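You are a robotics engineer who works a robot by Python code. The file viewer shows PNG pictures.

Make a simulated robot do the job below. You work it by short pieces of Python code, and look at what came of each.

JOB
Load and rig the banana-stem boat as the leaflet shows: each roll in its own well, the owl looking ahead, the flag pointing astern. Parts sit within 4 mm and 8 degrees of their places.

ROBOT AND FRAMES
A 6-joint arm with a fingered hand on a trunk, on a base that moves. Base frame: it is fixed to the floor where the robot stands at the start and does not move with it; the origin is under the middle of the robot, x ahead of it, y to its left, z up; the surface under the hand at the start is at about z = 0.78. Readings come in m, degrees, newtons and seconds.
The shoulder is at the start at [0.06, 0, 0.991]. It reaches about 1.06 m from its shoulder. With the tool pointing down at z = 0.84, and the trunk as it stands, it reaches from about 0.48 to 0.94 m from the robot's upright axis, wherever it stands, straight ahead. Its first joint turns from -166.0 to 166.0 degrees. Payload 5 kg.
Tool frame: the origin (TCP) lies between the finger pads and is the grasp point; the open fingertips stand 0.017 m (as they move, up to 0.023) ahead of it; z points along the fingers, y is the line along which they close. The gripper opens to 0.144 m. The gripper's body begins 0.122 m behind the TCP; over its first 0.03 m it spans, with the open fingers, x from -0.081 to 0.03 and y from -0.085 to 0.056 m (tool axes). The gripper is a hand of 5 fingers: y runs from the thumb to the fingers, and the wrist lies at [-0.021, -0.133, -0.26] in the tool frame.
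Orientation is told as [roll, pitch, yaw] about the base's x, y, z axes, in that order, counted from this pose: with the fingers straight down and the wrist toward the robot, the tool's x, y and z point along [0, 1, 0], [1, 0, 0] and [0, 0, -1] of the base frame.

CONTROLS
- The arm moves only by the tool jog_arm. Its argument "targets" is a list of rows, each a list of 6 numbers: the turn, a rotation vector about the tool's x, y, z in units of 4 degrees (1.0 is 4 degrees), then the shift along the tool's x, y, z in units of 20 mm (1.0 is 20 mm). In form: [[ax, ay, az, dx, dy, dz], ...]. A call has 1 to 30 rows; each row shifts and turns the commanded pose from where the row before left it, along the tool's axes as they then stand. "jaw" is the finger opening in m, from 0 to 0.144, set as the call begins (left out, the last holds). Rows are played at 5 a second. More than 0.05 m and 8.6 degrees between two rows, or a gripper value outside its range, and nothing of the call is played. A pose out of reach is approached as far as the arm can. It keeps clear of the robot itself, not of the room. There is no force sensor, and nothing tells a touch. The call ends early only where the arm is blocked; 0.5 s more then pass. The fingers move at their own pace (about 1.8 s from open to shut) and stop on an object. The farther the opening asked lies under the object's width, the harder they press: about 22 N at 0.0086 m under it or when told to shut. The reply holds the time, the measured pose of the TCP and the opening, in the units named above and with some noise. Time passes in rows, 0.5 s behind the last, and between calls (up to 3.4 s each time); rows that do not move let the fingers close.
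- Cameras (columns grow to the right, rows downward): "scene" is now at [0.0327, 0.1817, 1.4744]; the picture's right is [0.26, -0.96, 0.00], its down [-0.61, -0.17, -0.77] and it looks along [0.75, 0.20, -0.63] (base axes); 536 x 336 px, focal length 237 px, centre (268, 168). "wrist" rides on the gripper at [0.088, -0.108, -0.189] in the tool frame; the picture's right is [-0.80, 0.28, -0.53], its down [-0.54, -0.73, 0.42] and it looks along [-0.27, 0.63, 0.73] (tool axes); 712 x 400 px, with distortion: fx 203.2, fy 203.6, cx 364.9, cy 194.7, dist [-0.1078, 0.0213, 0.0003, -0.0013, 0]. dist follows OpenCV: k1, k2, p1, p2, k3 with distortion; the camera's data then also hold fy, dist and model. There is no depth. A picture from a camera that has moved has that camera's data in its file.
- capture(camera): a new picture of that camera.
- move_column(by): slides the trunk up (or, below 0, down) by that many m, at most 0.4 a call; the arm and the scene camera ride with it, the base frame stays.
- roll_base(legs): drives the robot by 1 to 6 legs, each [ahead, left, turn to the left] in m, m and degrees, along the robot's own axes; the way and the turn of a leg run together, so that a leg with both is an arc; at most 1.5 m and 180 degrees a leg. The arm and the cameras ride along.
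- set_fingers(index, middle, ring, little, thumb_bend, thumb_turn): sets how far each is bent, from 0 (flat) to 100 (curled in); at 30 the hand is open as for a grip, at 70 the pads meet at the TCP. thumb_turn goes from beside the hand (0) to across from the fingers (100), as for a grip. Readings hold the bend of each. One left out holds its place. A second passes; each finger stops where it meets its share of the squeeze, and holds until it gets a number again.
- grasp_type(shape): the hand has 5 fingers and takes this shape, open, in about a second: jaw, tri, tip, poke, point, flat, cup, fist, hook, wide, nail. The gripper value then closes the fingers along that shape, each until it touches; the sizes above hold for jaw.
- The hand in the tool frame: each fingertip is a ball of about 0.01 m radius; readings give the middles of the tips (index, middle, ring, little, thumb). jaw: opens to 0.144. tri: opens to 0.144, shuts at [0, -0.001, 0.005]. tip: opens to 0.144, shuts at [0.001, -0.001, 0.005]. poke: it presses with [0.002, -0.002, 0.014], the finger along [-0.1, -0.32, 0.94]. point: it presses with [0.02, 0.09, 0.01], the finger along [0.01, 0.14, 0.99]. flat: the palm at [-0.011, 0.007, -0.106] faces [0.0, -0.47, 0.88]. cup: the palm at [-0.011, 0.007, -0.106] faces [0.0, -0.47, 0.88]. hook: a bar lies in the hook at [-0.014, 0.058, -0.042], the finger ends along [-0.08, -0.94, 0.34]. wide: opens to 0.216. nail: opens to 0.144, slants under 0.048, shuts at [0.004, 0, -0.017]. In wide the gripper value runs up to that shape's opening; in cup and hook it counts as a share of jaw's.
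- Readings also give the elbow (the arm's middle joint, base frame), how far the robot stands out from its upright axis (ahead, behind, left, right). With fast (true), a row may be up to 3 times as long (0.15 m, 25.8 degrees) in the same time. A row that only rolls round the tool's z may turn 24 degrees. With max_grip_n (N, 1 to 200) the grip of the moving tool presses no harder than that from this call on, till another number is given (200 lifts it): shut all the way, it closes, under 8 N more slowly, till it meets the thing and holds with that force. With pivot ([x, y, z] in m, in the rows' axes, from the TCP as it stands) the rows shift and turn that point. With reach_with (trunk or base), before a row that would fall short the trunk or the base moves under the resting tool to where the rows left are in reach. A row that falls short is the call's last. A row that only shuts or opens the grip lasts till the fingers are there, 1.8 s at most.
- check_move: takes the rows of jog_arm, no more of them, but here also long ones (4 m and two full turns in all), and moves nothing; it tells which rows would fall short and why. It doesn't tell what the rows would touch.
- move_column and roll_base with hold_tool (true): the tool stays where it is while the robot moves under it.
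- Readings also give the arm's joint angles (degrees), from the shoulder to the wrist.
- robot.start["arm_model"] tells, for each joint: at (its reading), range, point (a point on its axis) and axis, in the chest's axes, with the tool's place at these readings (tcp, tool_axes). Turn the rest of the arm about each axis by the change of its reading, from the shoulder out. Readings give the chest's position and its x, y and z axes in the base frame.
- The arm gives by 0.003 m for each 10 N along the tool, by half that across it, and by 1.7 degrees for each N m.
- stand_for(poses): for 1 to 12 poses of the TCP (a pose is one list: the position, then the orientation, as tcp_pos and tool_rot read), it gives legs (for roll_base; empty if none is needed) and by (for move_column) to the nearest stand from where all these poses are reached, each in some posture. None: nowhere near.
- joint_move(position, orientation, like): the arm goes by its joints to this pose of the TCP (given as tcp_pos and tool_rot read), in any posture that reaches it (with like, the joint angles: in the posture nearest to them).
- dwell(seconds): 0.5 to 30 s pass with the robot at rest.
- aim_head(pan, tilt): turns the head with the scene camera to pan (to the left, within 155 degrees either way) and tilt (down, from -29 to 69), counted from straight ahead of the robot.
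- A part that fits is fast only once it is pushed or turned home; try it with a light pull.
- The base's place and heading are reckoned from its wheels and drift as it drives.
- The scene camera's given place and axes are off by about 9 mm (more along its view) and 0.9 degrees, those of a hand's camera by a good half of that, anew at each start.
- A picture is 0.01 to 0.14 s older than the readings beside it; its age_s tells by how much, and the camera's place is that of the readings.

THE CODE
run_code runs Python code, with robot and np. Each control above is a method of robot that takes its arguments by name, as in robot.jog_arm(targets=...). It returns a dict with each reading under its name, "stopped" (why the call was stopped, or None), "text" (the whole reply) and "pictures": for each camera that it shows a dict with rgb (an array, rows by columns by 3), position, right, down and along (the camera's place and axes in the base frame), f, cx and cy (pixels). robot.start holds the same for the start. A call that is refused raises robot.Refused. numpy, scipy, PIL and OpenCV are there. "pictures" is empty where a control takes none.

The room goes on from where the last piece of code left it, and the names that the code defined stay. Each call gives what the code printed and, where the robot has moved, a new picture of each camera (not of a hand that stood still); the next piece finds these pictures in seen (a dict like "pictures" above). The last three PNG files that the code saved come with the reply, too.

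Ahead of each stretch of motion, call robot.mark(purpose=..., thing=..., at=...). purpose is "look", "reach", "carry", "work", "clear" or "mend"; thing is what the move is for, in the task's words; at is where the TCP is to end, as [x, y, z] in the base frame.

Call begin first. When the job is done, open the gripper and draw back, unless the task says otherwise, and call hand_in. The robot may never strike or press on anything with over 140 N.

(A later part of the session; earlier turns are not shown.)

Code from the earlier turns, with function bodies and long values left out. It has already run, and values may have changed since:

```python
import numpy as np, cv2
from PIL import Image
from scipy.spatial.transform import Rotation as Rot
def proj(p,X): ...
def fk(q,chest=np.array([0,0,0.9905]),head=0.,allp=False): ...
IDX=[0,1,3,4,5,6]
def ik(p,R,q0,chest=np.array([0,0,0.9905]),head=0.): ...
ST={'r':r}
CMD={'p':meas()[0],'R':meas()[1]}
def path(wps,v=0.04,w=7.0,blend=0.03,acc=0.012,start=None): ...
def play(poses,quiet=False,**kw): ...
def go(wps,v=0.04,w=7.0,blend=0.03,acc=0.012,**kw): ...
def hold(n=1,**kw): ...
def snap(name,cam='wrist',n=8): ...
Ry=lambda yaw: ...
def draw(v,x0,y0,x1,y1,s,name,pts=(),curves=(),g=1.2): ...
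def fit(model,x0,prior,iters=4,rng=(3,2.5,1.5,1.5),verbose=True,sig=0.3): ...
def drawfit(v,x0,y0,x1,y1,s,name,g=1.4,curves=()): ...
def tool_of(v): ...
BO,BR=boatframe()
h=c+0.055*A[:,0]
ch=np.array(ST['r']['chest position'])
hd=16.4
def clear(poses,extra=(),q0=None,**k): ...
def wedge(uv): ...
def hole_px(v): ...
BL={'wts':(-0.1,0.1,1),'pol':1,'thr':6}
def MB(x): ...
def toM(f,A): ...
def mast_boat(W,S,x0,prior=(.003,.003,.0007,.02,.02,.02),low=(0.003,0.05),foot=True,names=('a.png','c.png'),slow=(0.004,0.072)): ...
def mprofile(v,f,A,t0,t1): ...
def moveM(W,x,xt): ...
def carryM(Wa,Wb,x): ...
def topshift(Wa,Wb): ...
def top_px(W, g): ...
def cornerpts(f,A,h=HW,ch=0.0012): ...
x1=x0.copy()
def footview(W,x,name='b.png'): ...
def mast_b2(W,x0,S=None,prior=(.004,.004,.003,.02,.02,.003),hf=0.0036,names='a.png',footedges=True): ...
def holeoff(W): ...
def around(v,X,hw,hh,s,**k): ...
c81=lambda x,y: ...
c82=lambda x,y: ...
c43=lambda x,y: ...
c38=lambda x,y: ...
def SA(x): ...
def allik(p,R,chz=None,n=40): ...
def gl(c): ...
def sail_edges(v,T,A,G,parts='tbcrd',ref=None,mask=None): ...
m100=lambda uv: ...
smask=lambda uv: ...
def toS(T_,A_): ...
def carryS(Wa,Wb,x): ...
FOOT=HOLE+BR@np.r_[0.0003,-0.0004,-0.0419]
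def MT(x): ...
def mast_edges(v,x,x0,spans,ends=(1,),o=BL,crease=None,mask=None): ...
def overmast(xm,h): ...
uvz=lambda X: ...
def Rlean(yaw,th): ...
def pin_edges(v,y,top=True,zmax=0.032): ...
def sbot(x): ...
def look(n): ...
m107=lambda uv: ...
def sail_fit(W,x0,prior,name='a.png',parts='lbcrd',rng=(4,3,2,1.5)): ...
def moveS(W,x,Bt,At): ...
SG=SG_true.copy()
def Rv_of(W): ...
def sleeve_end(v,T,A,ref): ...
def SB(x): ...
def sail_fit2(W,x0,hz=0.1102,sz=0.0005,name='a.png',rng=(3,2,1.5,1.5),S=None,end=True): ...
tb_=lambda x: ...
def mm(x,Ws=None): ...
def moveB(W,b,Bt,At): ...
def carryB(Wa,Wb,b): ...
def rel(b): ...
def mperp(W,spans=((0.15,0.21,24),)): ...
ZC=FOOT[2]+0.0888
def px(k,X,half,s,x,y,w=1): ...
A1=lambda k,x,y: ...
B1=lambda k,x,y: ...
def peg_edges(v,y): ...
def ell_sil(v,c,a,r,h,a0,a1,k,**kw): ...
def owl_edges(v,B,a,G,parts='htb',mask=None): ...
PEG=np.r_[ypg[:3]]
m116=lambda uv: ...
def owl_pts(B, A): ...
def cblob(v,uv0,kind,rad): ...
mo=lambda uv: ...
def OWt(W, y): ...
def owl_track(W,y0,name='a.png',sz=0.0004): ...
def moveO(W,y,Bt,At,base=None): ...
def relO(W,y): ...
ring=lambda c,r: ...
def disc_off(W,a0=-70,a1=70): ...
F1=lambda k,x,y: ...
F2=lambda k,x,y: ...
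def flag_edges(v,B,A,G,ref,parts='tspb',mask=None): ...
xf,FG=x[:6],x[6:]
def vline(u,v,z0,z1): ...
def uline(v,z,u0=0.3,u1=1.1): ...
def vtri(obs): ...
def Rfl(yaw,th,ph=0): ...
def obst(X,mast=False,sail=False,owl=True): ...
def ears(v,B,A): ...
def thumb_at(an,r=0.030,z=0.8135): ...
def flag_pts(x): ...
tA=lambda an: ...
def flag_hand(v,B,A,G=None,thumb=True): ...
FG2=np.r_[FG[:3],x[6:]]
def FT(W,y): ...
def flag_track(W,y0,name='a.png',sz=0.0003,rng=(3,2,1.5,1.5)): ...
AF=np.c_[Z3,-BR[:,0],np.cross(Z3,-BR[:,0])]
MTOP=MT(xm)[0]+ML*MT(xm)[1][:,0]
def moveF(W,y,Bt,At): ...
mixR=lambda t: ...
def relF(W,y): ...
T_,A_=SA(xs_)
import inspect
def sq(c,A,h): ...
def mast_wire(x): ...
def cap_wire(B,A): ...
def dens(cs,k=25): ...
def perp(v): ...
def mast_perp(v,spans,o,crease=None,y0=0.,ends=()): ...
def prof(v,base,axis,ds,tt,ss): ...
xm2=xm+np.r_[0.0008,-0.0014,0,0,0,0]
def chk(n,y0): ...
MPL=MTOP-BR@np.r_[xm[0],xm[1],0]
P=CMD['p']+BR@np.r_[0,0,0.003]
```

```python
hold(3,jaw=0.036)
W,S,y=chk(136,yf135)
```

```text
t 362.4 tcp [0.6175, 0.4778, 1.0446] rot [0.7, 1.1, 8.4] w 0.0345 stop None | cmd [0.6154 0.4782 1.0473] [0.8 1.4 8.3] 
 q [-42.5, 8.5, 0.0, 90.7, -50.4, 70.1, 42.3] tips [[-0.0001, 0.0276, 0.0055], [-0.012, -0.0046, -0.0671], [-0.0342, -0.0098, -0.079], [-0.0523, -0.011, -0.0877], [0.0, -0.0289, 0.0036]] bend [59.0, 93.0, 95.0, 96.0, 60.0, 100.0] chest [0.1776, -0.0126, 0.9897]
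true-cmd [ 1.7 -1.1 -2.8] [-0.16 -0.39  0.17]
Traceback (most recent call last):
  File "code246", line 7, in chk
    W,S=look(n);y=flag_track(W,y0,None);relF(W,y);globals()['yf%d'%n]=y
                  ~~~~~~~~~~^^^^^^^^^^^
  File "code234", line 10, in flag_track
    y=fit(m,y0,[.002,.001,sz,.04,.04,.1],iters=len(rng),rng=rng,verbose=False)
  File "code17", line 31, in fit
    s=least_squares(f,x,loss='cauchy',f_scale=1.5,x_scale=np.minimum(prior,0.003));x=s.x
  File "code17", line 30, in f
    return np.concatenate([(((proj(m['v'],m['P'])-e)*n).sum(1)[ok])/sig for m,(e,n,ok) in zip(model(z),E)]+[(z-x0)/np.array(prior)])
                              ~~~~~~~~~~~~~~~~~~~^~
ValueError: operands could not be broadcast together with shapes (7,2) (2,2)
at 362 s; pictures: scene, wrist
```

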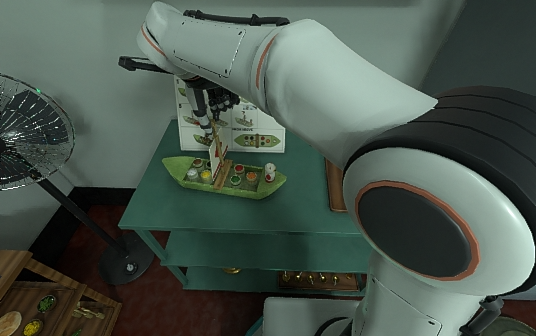

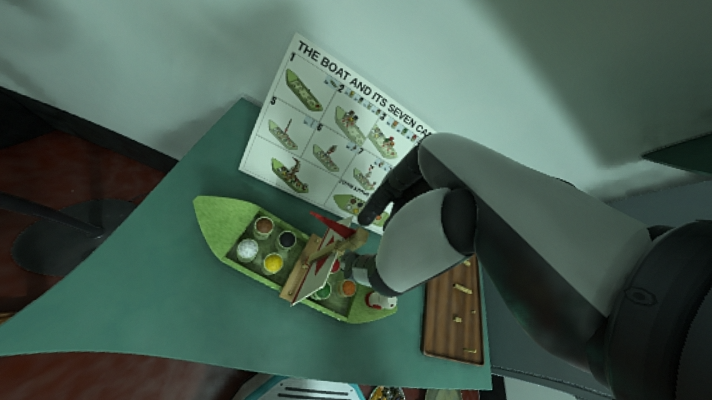

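```python
def FW(z):
    return MPL+BR@(z[:3]+np.r_[0,0,-0.0192]),Rot.from_rotvec(BR@z[3:6]).as_matrix()@AF
def flag_free(W,S=None,z0=np.zeros(6),sz=0.0005,rng=(3,2,1.5,1.5)):
    def m(z):
        B,A=FW(z);E=flag_hand(W,B,A,FG2,thumb=False)
        if S is not None: E+=flag_edges(S,B,A,FG2,FW(np.zeros(6)),'sp')
        return E
    z=fit(m,z0,[.004,.004,sz,.08,.08,.1],iters=len(rng),rng=rng,verbose=False)
    B,A=FW(z);a=BR.T@A[:,0];h=-BR.T@A[:,1]
    print('cap foot off plumb (bow,port,up)',(z[:3]*1e3).round(2),'cap top',(BR.T@(B+FG[1]*A[:,0]-MPL)*1e3).round(2),'lean',np.degrees(a[:2]).round(1),'off astern',np.degrees(np.arctan2(h[1],h[0])).round(1),'sd',(fit.sd[:3]*1e3).round(2),np.degrees(fit.sd[3:]).round(1));return z
z=flag_free(W136);z=flag_free(W136,z0=z)
B,Af=FW(z)
ims=[draw(W135,300,200,378,268,12,None,g=1.6),drawfit(W136,300,200,378,268,12,None,g=1.6,curves=dens(cap_wire(B,Af),12))]
Image.fromarray(np.hstack(ims)).save('a.png')
S=S136;u=proj(S,MTOP[None])[0];x0,y0=int(u[0])-26,int(u[1])-18
ims=[draw(S135,x0,y0,x0+42,y0+40,15,None,g=1.3),draw(S,x0,y0,x0+42,y0+40,15,None,g=1.3),draw(S,x0,y0,x0+42,y0+40,15,None,curves=dens(mast_wire(xm2)+cap_wire(B,Af),12),g=1.3)]
Image.fromarray(np.hstack(ims)).save('b.png')
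mast_perp(S,((0.212,0.23,14),),BL)
```

```text
cap foot off plumb (bow,port,up) [ 0.67 -0.51  1.94] cap top [-2.72 -0.74 17.47] lean [-5.6 -0.4] off astern -0.2 sd [0.35 0.33 0.74] [0.4 0.7 0.4]
cap foot off plumb (bow,port,up) [ 0.68 -0.56  2.09] cap top [-2.79 -0.81 17.61] lean [-5.7 -0.4] off astern -0.2 sd [0.32 0.23 0.43] [0.4 0.7 0.4]
S136 t [0.89 0.46] mast off -0.74 sd [0.38] [14, 14]
at 362 s; pictures: a.png, b.png
```

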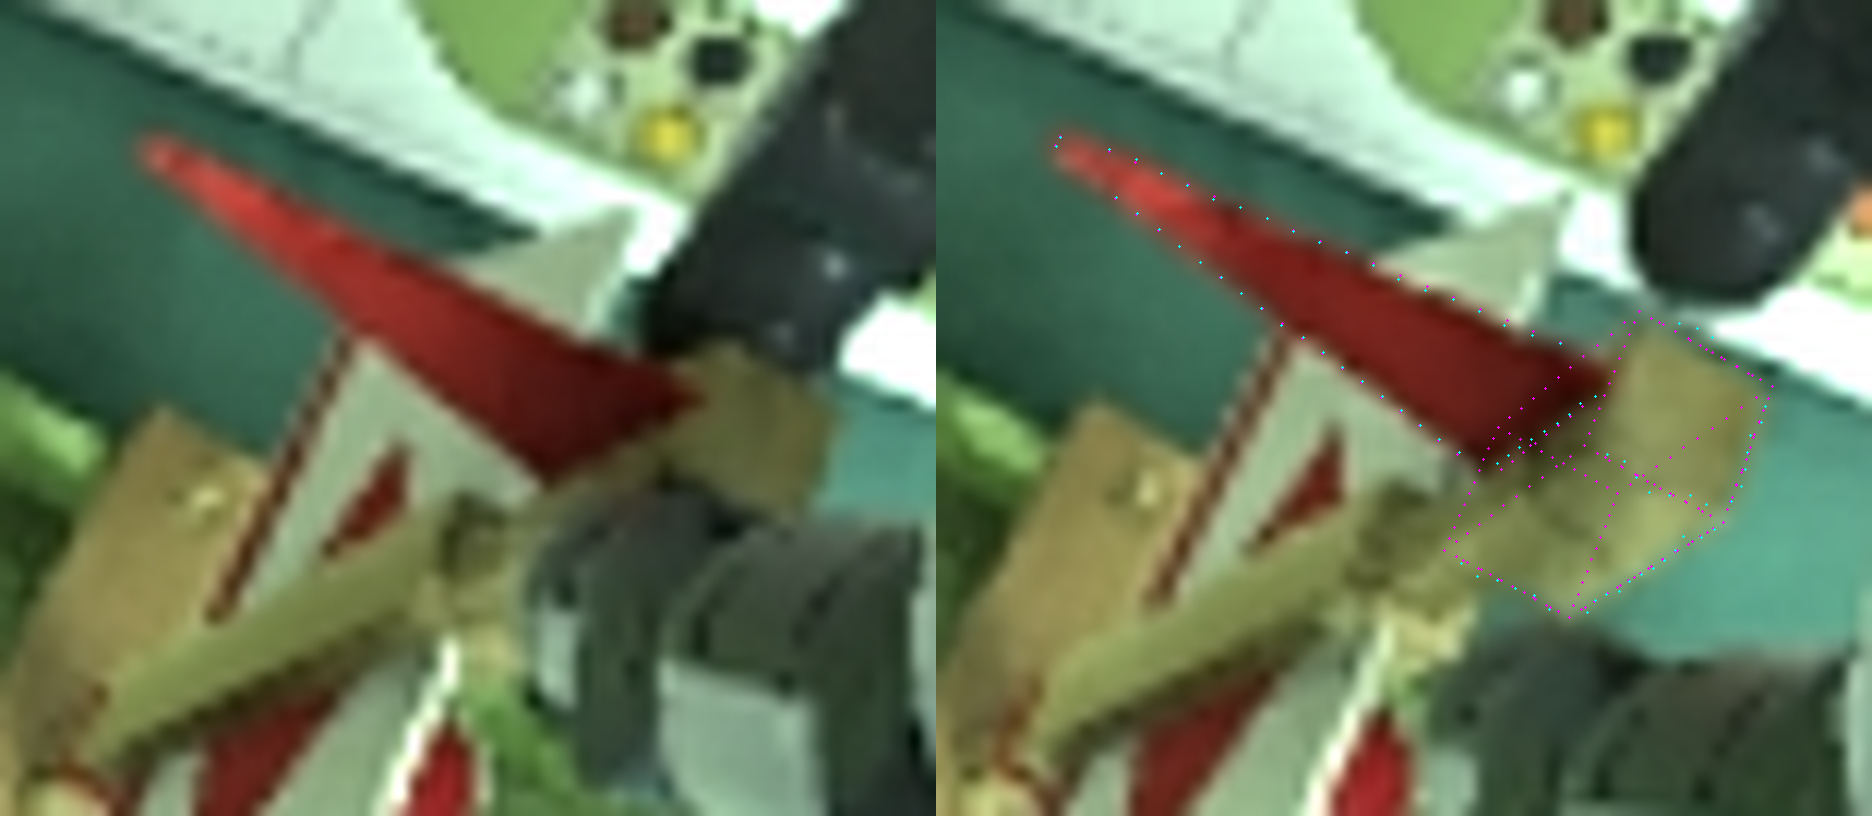

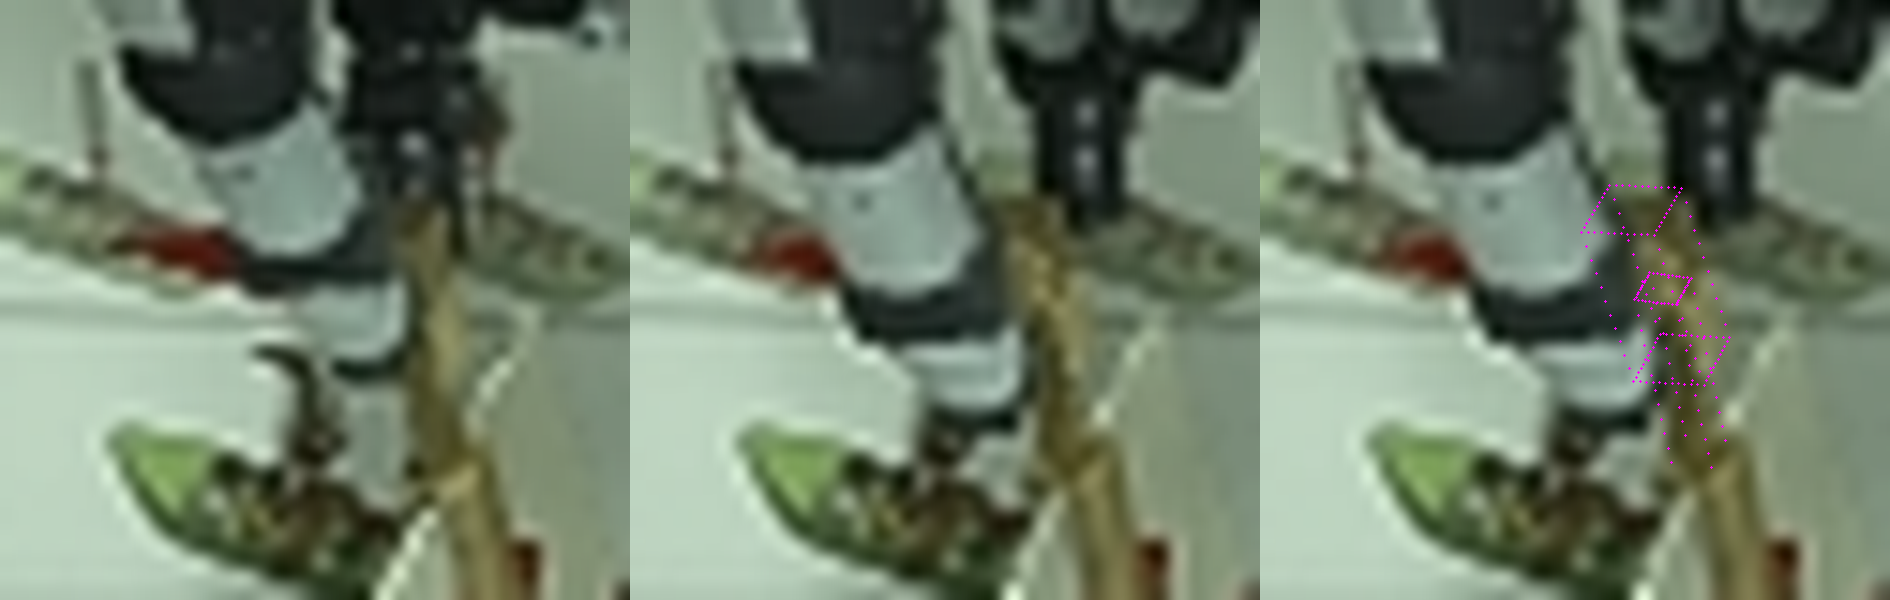

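```python
S=S136;FL=np.array([MTOP+BR@np.r_[a,0,b] for a,b in ((0,0.015),(-0.06,0.005),(0,-0.02),(0,-0.1))])
def segd(a,b,c,d):
    t=np.linspace(0,1,30)[:,None];return np.linalg.norm((a+t*(b-a))[:,None]-(c+t*(d-c))[None],axis=2).min()
for bw,pt,z,yaw in ((0,-0.17,1.10,8),(-0.05,-0.17,1.10,8),(0.10,-0.13,1.10,8),(0.2,-0.15,1.09,15),(0.25,-0.12,1.09,25),(0.3,-0.12,1.09,30),(0.2,-0.08,1.09,30),(-0.08,-0.12,1.10,8)):
    p=MTOP+BR@np.r_[bw,pt,0];p[2]=z;R=Ry(yaw);q,e=ik(p,R,ST['r']['joint angles'],ch,hd);J=fk(q,ch,hd,True)[2]
    segs=[(J[3],J[4]),(J[4],J[6]),(J[6],p+R@np.r_[-0.02,-0.02,-0.12]),(p+R@np.r_[-0.02,0,-0.12],p)]
    d=[min(segd(S['position'],f,a,b) for a,b in segs) for f in list(FL)+[PEG+np.r_[0,0,0.04]]]
    p0,R0_=tool_of(W136);v=dict(W136)
    loc=(FL-p)@R@R0_.T+p0
    print((bw,pt,z,yaw),q[IDX].round(0),round(e,4),'sight gaps',np.round(d,3),'wrist px',proj(W136,loc).round(0).tolist())
```

```text
(0, -0.17, 1.1, 8) [-62.  -5.  98. -62.  90.  50.] 0.0 sight gaps [0.018 0.022 0.024 0.037 0.038] wrist px [[375.0, 165.0], [346.0, 149.0], [365.0, 175.0], [346.0, 192.0]]
(-0.05, -0.17, 1.1, 8) [-64.   3.  90. -63.  92.  50.] 0.0 sight gaps [0.015 0.019 0.02  0.032 0.03 ] wrist px [[396.0, 181.0], [368.0, 165.0], [385.0, 189.0], [364.0, 205.0]]
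(0.1, -0.13, 1.1, 8) [-50. -17. 109. -57.  82.  42.] 0.0 sight gaps [0.04  0.063 0.036 0.032 0.063] wrist px [[319.0, 144.0], [285.0, 125.0], [312.0, 157.0], [298.0, 179.0]]
(0.2, -0.15, 1.09, 15) [-39. -34. 123. -47.  75.  26.] 0.0 sight gaps [0.099 0.12  0.101 0.109 0.025] wrist px [[292.0, 96.0], [262.0, 76.0], [286.0, 111.0], [276.0, 140.0]]
(0.25, -0.12, 1.09, 25) [-20. -36. 125. -26.  65.  -4.] 0.0 sight gaps [0.173 0.19  0.173 0.171 0.073] wrist px [[284.0, 83.0], [260.0, 64.0], [279.0, 99.0], [270.0, 129.0]]
(0.3, -0.12, 1.09, 30) [ -5. -39. 126. -12.  66. -29.] 0.0 sight gaps [0.204 0.209 0.202 0.198 0.115] wrist px [[282.0, 66.0], [261.0, 47.0], [277.0, 82.0], [268.0, 112.0]]
(0.2, -0.08, 1.09, 30) [-22. -26. 118. -23.  60.  -5.] 0.0 sight gaps [0.151 0.177 0.147 0.142 0.077] wrist px [[297.0, 112.0], [274.0, 89.0], [291.0, 127.0], [280.0, 154.0]]
(-0.08, -0.12, 1.1, 8) [-59.  11.  81. -62.  90.  46.] 0.0 sight gaps [0.025 0.03  0.03  0.039 0.03 ] wrist px [[403.0, 210.0], [374.0, 194.0], [391.0, 217.0], [368.0, 229.0]]
at 362 s; pictures: none, as the robot has not moved
```

```python
Pe=MTOP+BR@np.r_[0.21,-0.11,0];Pe[2]=1.095
P1=CMD['p']+np.r_[0,0,0.05]
ps=path([(P1,CMD['R'],0.015),(Pe,Ry(26))],v=0.03,w=4,blend=0.02,acc=0.008)
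clear(ps,mast=False)
```

```text
0 [0.73 0.28] 1.053 [-42.   8.  90. -50.  72.  41.]  | hand rig 0.042 | wrist shelf 0.116 | part - 0.000
1 [0.73 0.28] 1.067 [-42.   8.  88. -50.  73.  39.]  | hand rig 0.056 | wrist shelf 0.108 | part - 0.000
2 [0.73 0.28] 1.081 [-42.   8.  86. -51.  76.  38.]  | hand rig 0.070 | wrist shelf 0.101 | part - 0.000
3 [0.72 0.28] 1.092 [-42.   8.  85. -51.  77.  36.]  | hand rig 0.081 | wrist shelf 0.099 | part - 0.000
4 [0.72 0.27] 1.097 [-42.   5.  87. -50.  76.  35.]  | hand rig 0.086 | wrist shelf 0.102 | part - 0.000
5 [0.7  0.24] 1.097 [-41.   0.  93. -48.  73.  33.]  | hand rig 0.092 | wrist shelf 0.114 | part - 0.000
6 [0.68 0.22] 1.097 [-39.  -5.  98. -46.  71.  30.]  | hand rig 0.104 | wrist shelf 0.128 | part - 0.000
7 [0.66 0.2 ] 1.096 [-38. -10. 104. -44.  69.  27.]  | hand rig 0.116 | wrist shelf 0.142 | part - 0.000
8 [0.65 0.17] 1.096 [-36. -15. 108. -41.  67.  23.]  | hand rig 0.131 | wrist shelf 0.157 | part - 0.000
9 [0.63 0.15] 1.096 [-34. -20. 113. -38.  66.  18.]  | hand rig 0.149 | wrist shelf 0.172 | part - 0.000
10 [0.61 0.13] 1.095 [-31. -25. 116. -35.  65.  12.]  | hand rig 0.170 | wrist shelf 0.186 | part - 0.000
11 [0.6  0.11] 1.095 [-28. -28. 119. -32.  65.   8.]  | hand rig 0.187 | wrist shelf 0.198 | part - 0.000
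12 [0.59 0.1 ] 1.095 [-27. -30. 120. -30.  65.   4.]  | hand owl 0.193 | wrist shelf 0.205 | part - 0.000
13 [0.59 0.09] 1.095 [-26. -31. 121. -29.  65.   2.]  | hand owl 0.195 | wrist shelf 0.208 | part - 0.000
at 362 s; pictures: none, as the robot has not moved
```

```python
robot.mark(purpose='clear',thing='flag',at=[round(float(a),4) for a in Pe])
play(ps,jaw=0.09)
W,S=look(137)
Image.fromarray(np.hstack([draw(W,200,50,400,290,4,None,g=1.4),draw(S,150,90,310,210,8,None,g=1.3)])).save('a.png')
```

```text
t 365.7 tcp [0.5358, 0.2572, 1.0923] rot [-0.1, -0.1, 25.9] w 0.0918 stop None | cmd [0.5362 0.2569 1.095 ] [ 0.  0. 26.] 
 q [-26.5, -31.2, 0.0, 121.1, -29.9, 64.2, 3.4] tips [[-0.0001, 0.055, 0.0059], [-0.012, -0.0046, -0.0671], [-0.0342, -0.0098, -0.079], [-0.0512, -0.011, -0.0875], [-0.0001, -0.0554, 0.0041]] bend [44.0, 93.0, 95.0, 96.0, 45.0, 100.0] chest [0.1769, -0.0129, 0.9906]
true-cmd [-0.  -0.1 -2.5] [-0.09 -0.34 -0.04]
at 366 s; pictures: scene, wrist
```

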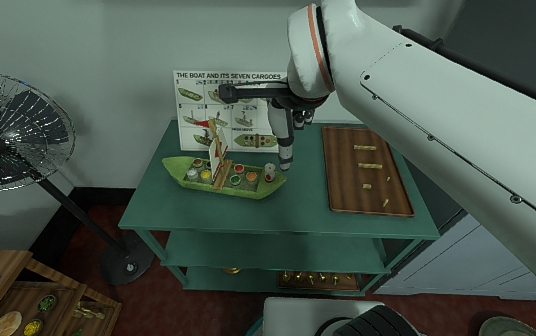

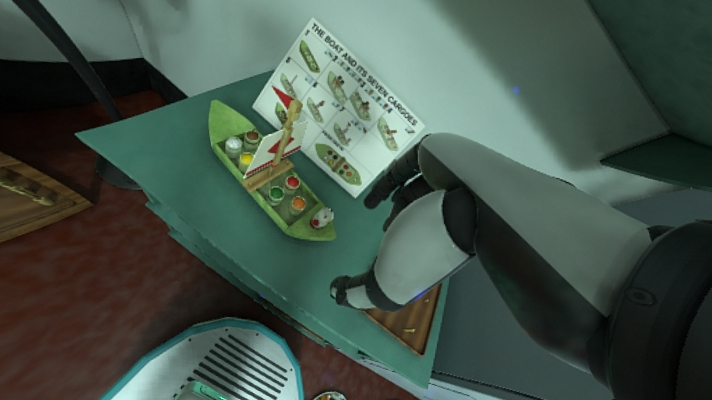

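```python
W,S=W137,S137
a=draw(W,195,70,375,250,7,None,g=1.4);Image.fromarray(a).save('c1.png')
b=draw(S,150,100,310,210,10,None,g=1.3);Image.fromarray(b).save('c2.png')
def m(z):
    B,A=FW(z);ref=FW(np.zeros(6))
    return flag_hand(W136,B,A,FG2,thumb=False)+flag_edges(W137,B,A,FG2,ref,'tsp')+flag_edges(S137,B,A,FG2,ref,'sp')
z2=fit(m,z,[.004,.004,.003,.08,.08,.1],iters=4,rng=(2,1.5,1.5,1.5),verbose=True)
B,A_=FW(z2);a=BR.T@A_[:,0];h=-BR.T@A_[:,1]
print('cap foot off plumb',(z2[:3]*1e3).round(2),'cap top',(BR.T@(B+FG[1]*A_[:,0]-MPL)*1e3).round(2),'lean',np.degrees(a[:2]).round(1),'off astern',np.degrees(np.arctan2(h[1],h[0])).round(1))
u=proj(W,MTOP[None])[0];x0,y0=int(u[0])-28,int(u[1])-26
u=proj(S,MTOP[None])[0];x1,y1=int(u[0])-26,int(u[1])-14
Image.fromarray(np.hstack([drawfit(W,x0,y0,x0+45,y0+48,18,None,g=1.4),drawfit(S,x1,y1,x1+38,y1+36,24,None,g=1.3)])).save('c3.png')
```

```text
Traceback (most recent call last):
  File "code258", line 7, in <module>
    z2=fit(m,z,[.004,.004,.003,.08,.08,.1],iters=4,rng=(2,1.5,1.5,1.5),verbose=True)
  File "code17", line 25, in fit
    for m in model(x):
             ~~~~~^^^
  File "code258", line 5, in m
    B,A=FW(z);ref=FW(np.zeros(6))
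        ~~^^^
  File "code253", line 2, in FW
    return MPL+BR@(z[:3]+np.r_[0,0,-0.0192]),Rot.from_rotvec(BR@z[3:6]).as_matrix()@AF
                   ~^^^^
IndexError: too many indices for array: array is 0-dimensional, but 1 were indexed
at 366 s; pictures: c1.png, c2.png
```

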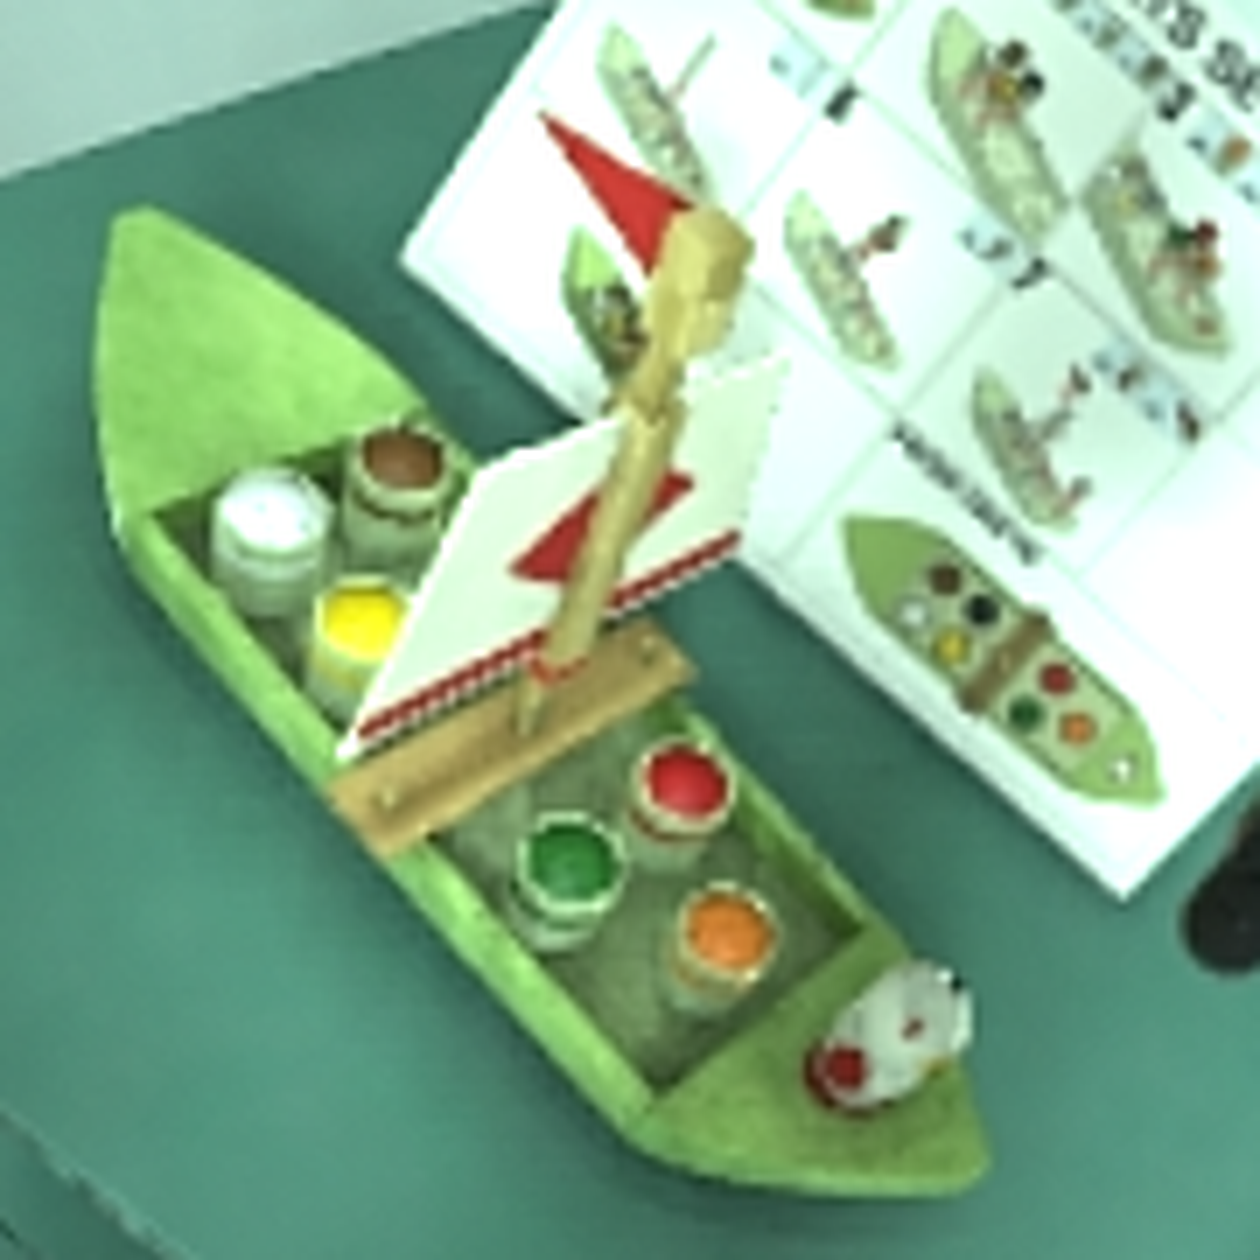

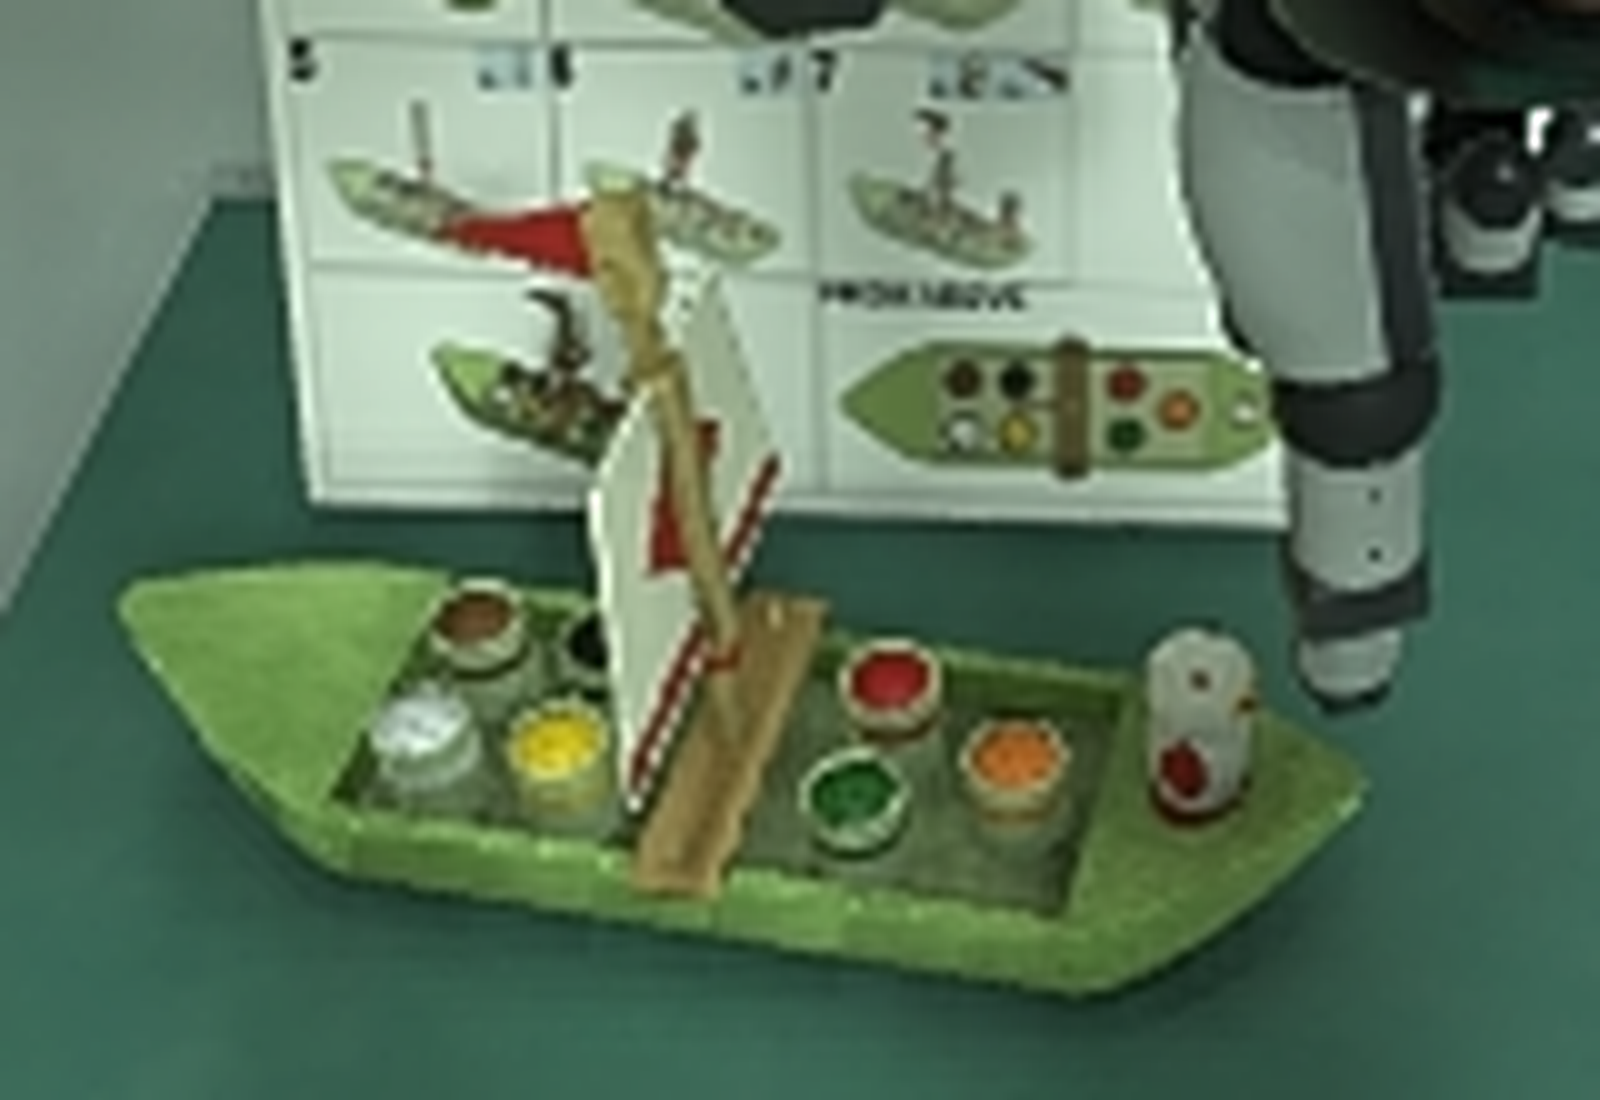

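```python
zf=np.r_[0.0007,-0.0005,0.002,0,-0.098,0]
def mfl(z):
    B,A=FW(z);ref=FW(np.zeros(6))
    return flag_hand(W136,B,A,FG2,thumb=False)+flag_edges(W137,B,A,FG2,ref,'tsp')+flag_edges(S137,B,A,FG2,ref,'sp')
def rep(z2):
    B,A_=FW(z2);a=BR.T@A_[:,0];h=-BR.T@A_[:,1]
    print('cap foot off plumb',(z2[:3]*1e3).round(2),'cap top',(BR.T@(B+FG[1]*A_[:,0]-MPL)*1e3).round(2),'lean',np.degrees(a[:2]).round(1),'off astern',np.degrees(np.arctan2(h[1],h[0])).round(1))
def mfl2(z):
    B,A=FW(z);ref=FW(np.zeros(6))
    return flag_edges(W137,B,A,FG2,ref,'tsp')+flag_edges(S137,B,A,FG2,ref,'sp')
rep(fit(mfl2,zf,[.004,.004,.003,.08,.08,.1],iters=4,rng=(2,1.5,1.5,1.5)))
z2=fit(mfl,zf,[.004,.004,.003,.08,.08,.1],iters=4,rng=(2,1.5,1.5,1.5));rep(z2)
u=proj(W,MTOP[None])[0];x0,y0=int(u[0])-28,int(u[1])-26
u=proj(S,MTOP[None])[0];x1,y1=int(u[0])-26,int(u[1])-14
Image.fromarray(np.hstack([drawfit(W,x0,y0,x0+45,y0+48,18,None,g=1.4),drawfit(S,x1,y1,x1+38,y1+36,24,None,g=1.3)])).save('c3.png')
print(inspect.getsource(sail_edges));print(SG,ZC)
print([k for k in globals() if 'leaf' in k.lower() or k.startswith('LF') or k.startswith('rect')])
import os;print(sorted(os.listdir('.')))
```

```text
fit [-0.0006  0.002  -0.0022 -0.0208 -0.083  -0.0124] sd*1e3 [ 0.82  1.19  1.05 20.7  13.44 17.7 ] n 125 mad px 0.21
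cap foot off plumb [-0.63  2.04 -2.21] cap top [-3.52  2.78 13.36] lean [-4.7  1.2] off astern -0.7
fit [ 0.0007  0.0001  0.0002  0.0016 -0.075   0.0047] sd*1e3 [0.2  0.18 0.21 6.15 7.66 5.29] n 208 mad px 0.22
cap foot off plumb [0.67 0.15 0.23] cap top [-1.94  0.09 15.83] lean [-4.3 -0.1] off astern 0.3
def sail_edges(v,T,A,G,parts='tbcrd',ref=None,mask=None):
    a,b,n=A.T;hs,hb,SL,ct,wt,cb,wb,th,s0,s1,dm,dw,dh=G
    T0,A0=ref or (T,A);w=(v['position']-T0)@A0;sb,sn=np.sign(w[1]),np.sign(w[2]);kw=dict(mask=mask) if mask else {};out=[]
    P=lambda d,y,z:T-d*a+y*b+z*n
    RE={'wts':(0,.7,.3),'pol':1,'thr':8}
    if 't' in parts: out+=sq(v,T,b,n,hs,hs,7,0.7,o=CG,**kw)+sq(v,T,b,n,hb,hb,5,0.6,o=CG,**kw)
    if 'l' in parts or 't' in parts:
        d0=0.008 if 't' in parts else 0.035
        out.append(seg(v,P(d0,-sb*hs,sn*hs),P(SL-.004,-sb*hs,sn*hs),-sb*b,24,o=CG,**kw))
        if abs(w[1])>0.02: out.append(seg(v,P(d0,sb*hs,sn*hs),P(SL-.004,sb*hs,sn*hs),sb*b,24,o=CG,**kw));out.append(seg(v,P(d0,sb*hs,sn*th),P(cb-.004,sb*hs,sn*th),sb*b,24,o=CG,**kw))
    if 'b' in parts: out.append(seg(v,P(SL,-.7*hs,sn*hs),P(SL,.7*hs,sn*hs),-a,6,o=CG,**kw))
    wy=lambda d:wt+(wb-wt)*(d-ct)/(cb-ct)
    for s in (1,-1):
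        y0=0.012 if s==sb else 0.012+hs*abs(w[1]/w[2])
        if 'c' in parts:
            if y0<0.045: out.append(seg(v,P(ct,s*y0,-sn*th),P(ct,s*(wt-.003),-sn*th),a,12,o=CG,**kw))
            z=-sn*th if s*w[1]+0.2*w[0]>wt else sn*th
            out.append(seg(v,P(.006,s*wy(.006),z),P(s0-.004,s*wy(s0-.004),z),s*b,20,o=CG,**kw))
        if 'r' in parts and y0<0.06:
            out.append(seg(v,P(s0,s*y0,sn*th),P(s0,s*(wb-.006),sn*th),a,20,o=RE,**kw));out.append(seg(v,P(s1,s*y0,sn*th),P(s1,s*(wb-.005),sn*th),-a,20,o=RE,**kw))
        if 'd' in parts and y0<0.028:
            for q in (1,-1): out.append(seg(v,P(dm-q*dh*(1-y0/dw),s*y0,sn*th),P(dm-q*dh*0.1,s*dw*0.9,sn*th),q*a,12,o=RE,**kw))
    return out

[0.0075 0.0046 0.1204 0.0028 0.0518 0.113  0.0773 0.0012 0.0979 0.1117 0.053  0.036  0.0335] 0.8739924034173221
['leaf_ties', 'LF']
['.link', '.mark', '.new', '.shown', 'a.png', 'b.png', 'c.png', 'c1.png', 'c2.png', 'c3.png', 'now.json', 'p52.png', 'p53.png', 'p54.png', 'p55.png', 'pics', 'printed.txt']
at 366 s; pictures: c3.png
```

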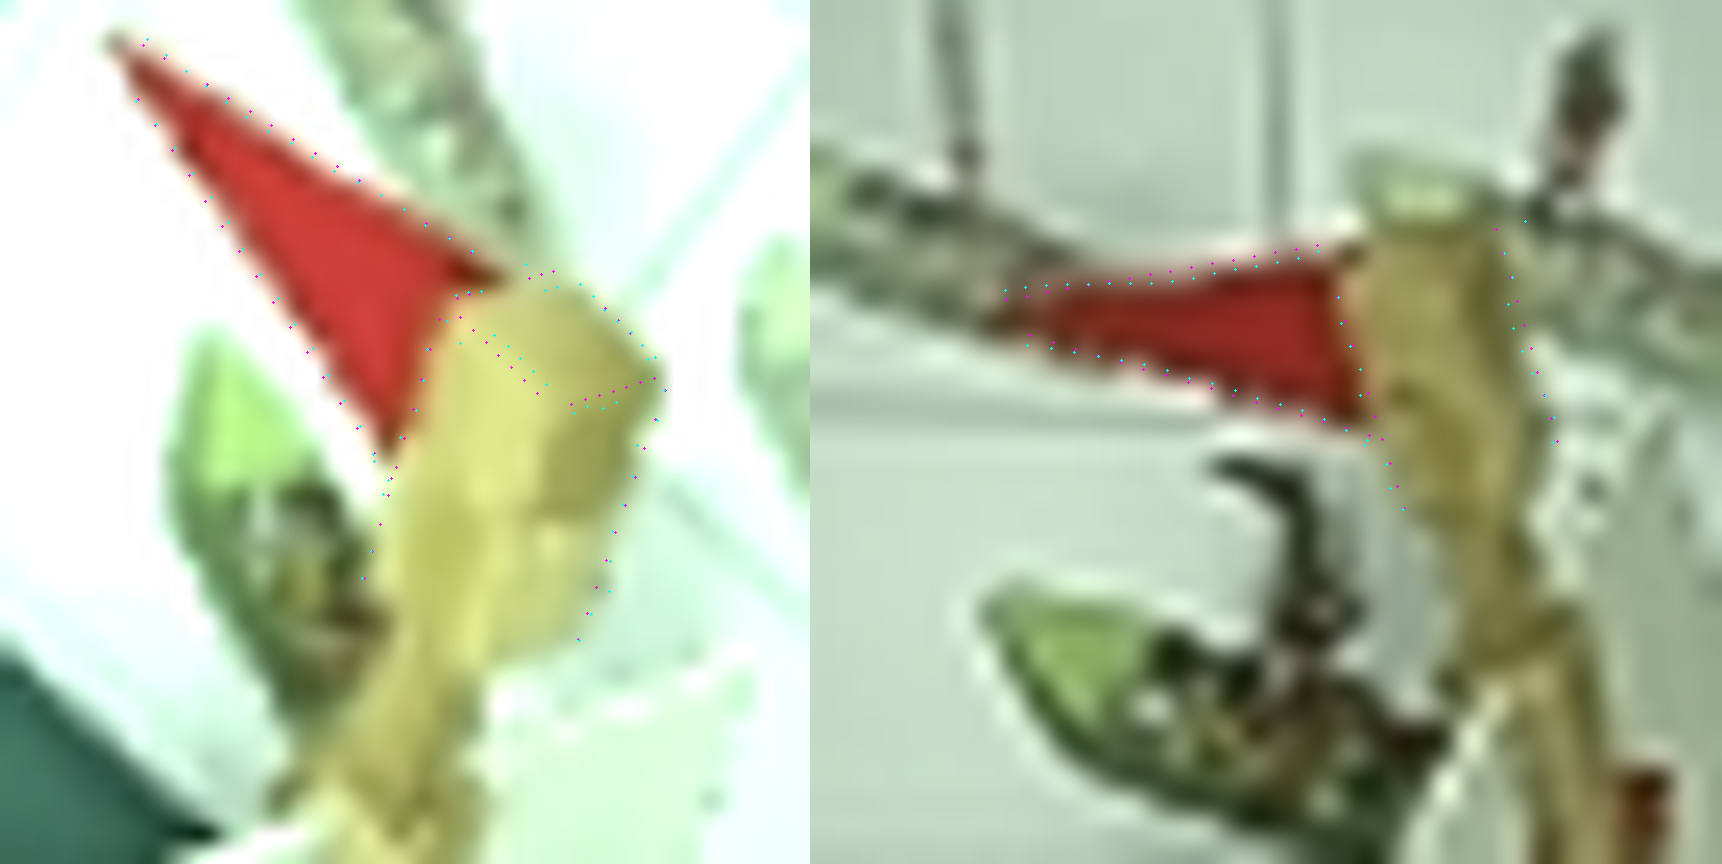

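```python
A0s=np.c_[BR[:,2],BR[:,1],np.cross(BR[:,2],BR[:,1])];T0s=np.r_[FOOT[:2],ZC+SG[2]]
def ST_(z): return T0s+BR@z[:3],Rot.from_rotvec(BR@z[3:6]).as_matrix()@A0s
def msl(z): return sum([sail_edges(v,*ST_(z),SG,'lcrd',(T0s,A0s)) for v in (W137,S137,W136)],[])
zs=fit(msl,np.zeros(6),[.004,.004,.003,.05,.05,.1],iters=4,rng=(2.5,2,1.5,1.5))
print('sail top off (bow,port,up) mm',(zs[:3]*1e3).round(1),'turn deg',np.degrees(zs[3:]).round(1))
Image.fromarray(np.hstack([drawfit(W137,235,105,320,190,10,None,g=1.2),drawfit(S137,195,115,245,183,12.5,None,g=1.3)[:850]])).save('c3.png') if False else drawfit(W137,235,105,320,190,12,'c3.png',g=1.2)
```

```text
fit [ 0.     -0.0001  0.     -0.0025  0.0029  0.0075] sd*1e3 [0.07 0.16 0.1  2.27 0.93 0.86] n 735 mad px 0.17
sail top off (bow,port,up) mm [ 0.  -0.1  0. ] turn deg [-0.1  0.2  0.4]
at 366 s; pictures: c3.png
```

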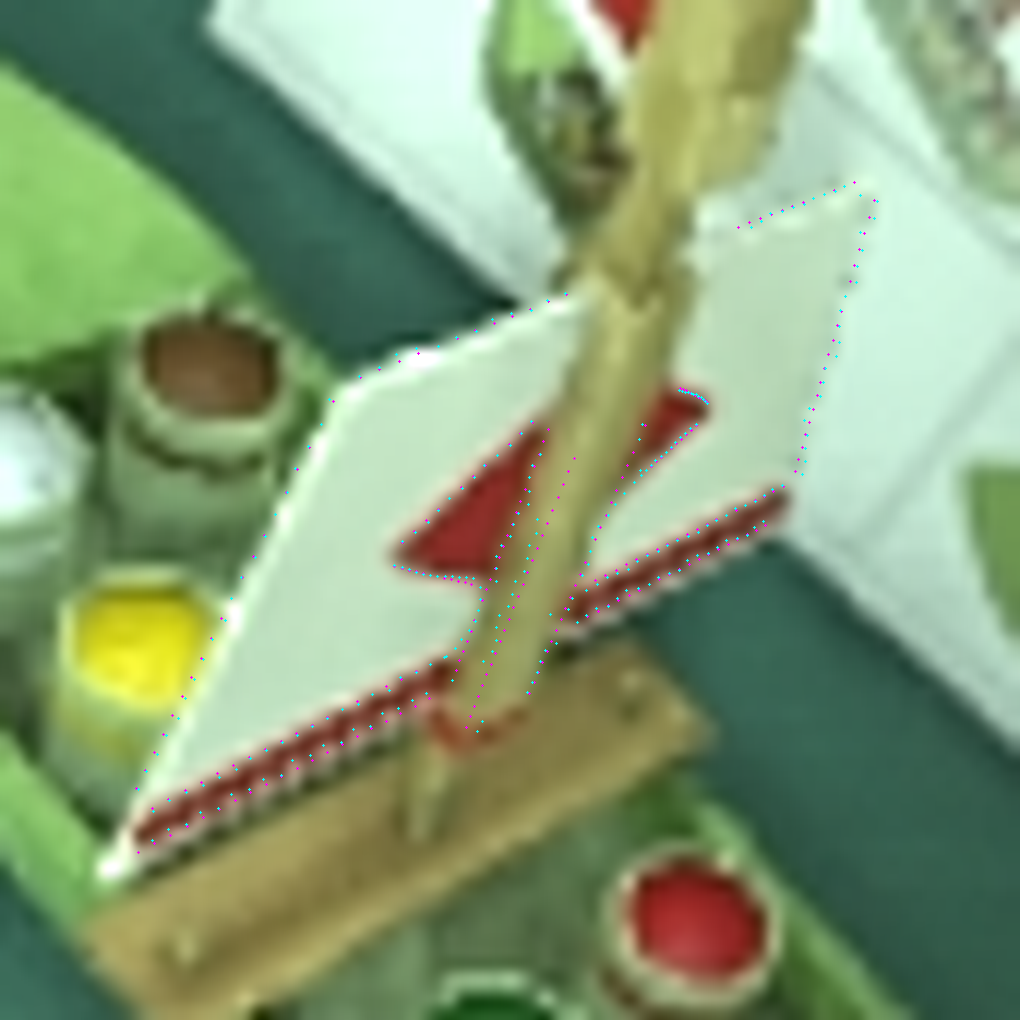

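```python
robot.mark(purpose='look',thing='wall shelf',at=[round(float(a),4) for a in CMD['p']])
r=robot.aim_head(pan=2,tilt=18);ST['r']=r
Sx=snap('S138','scene',16)
Image.fromarray(np.clip(Sx['rgb']*1.3,0,255).astype(np.uint8)).resize((1608,1008),Image.LANCZOS).save('c1.png')
```

```text
at 367 s; pictures: scene, wrist, c1.png
```

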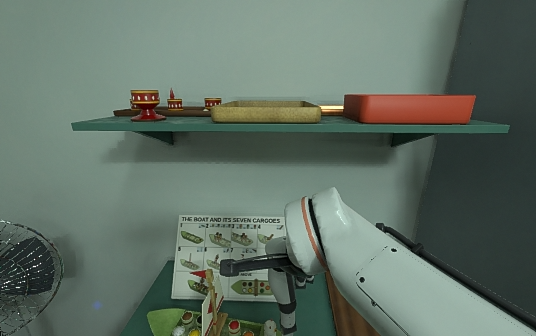

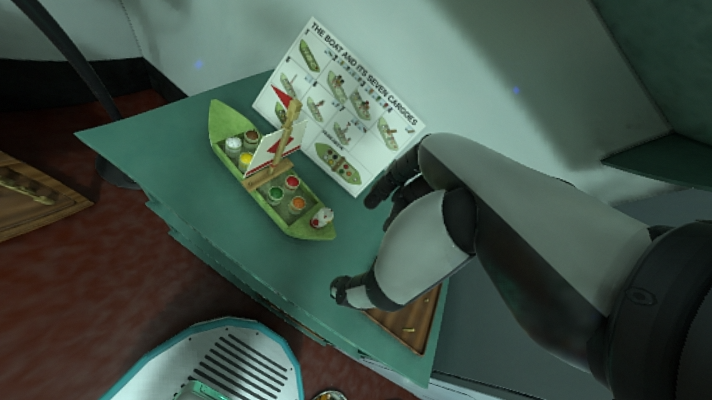

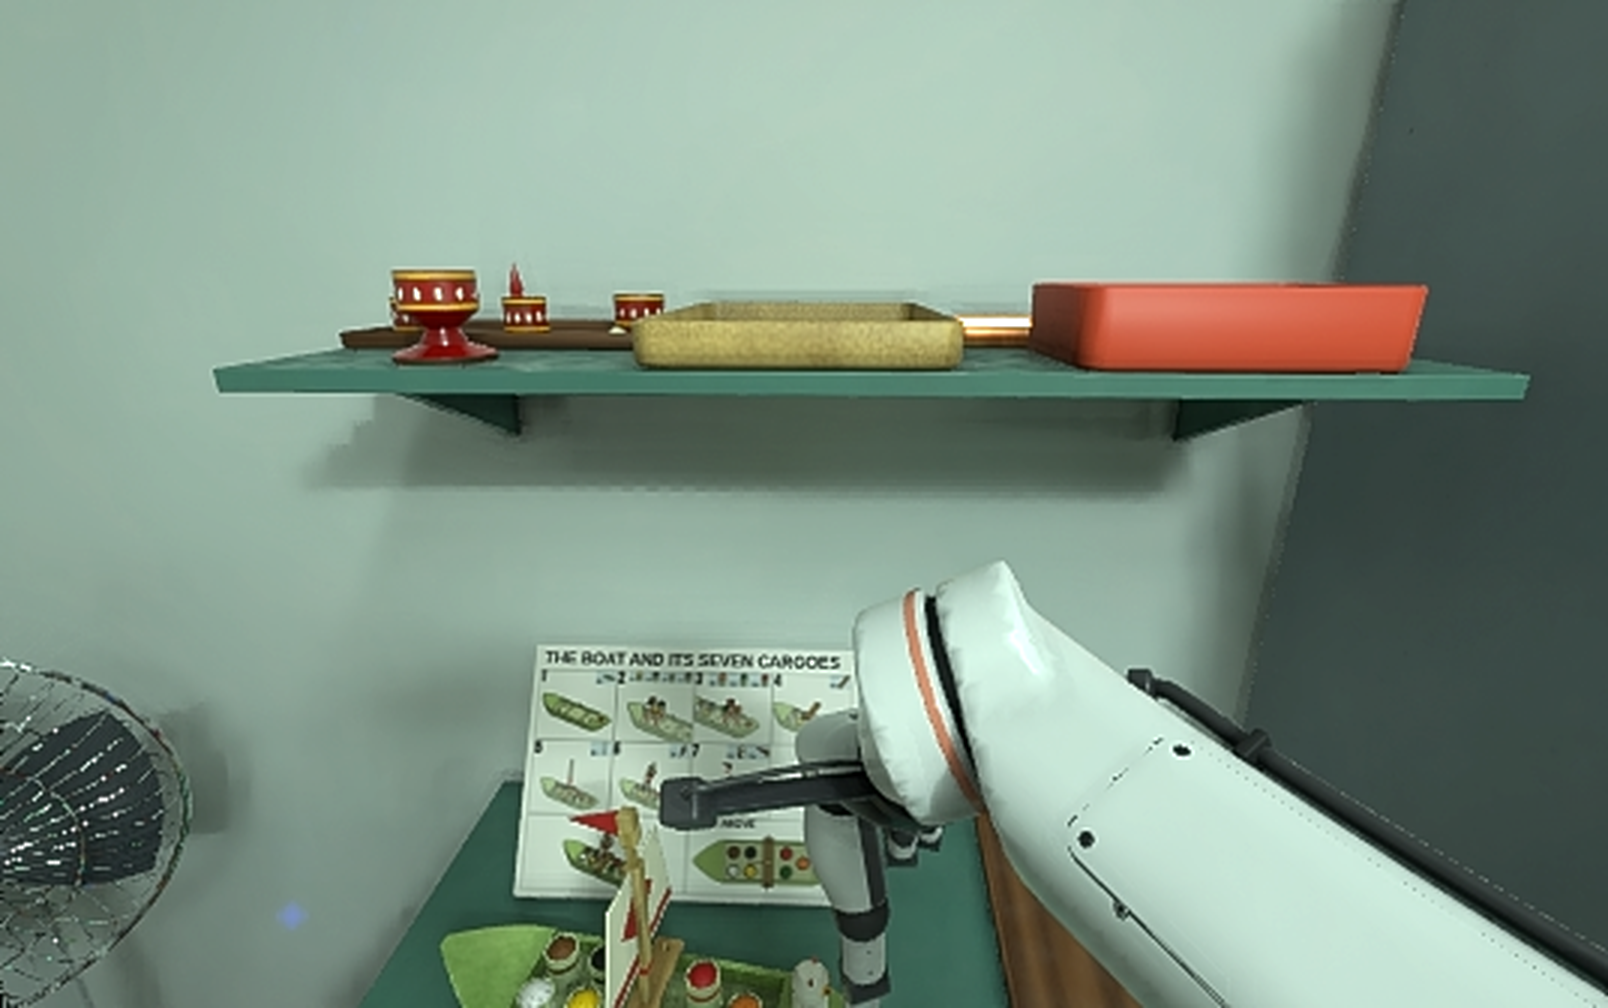

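Request:
hand_in()

```text
Handed in.
```

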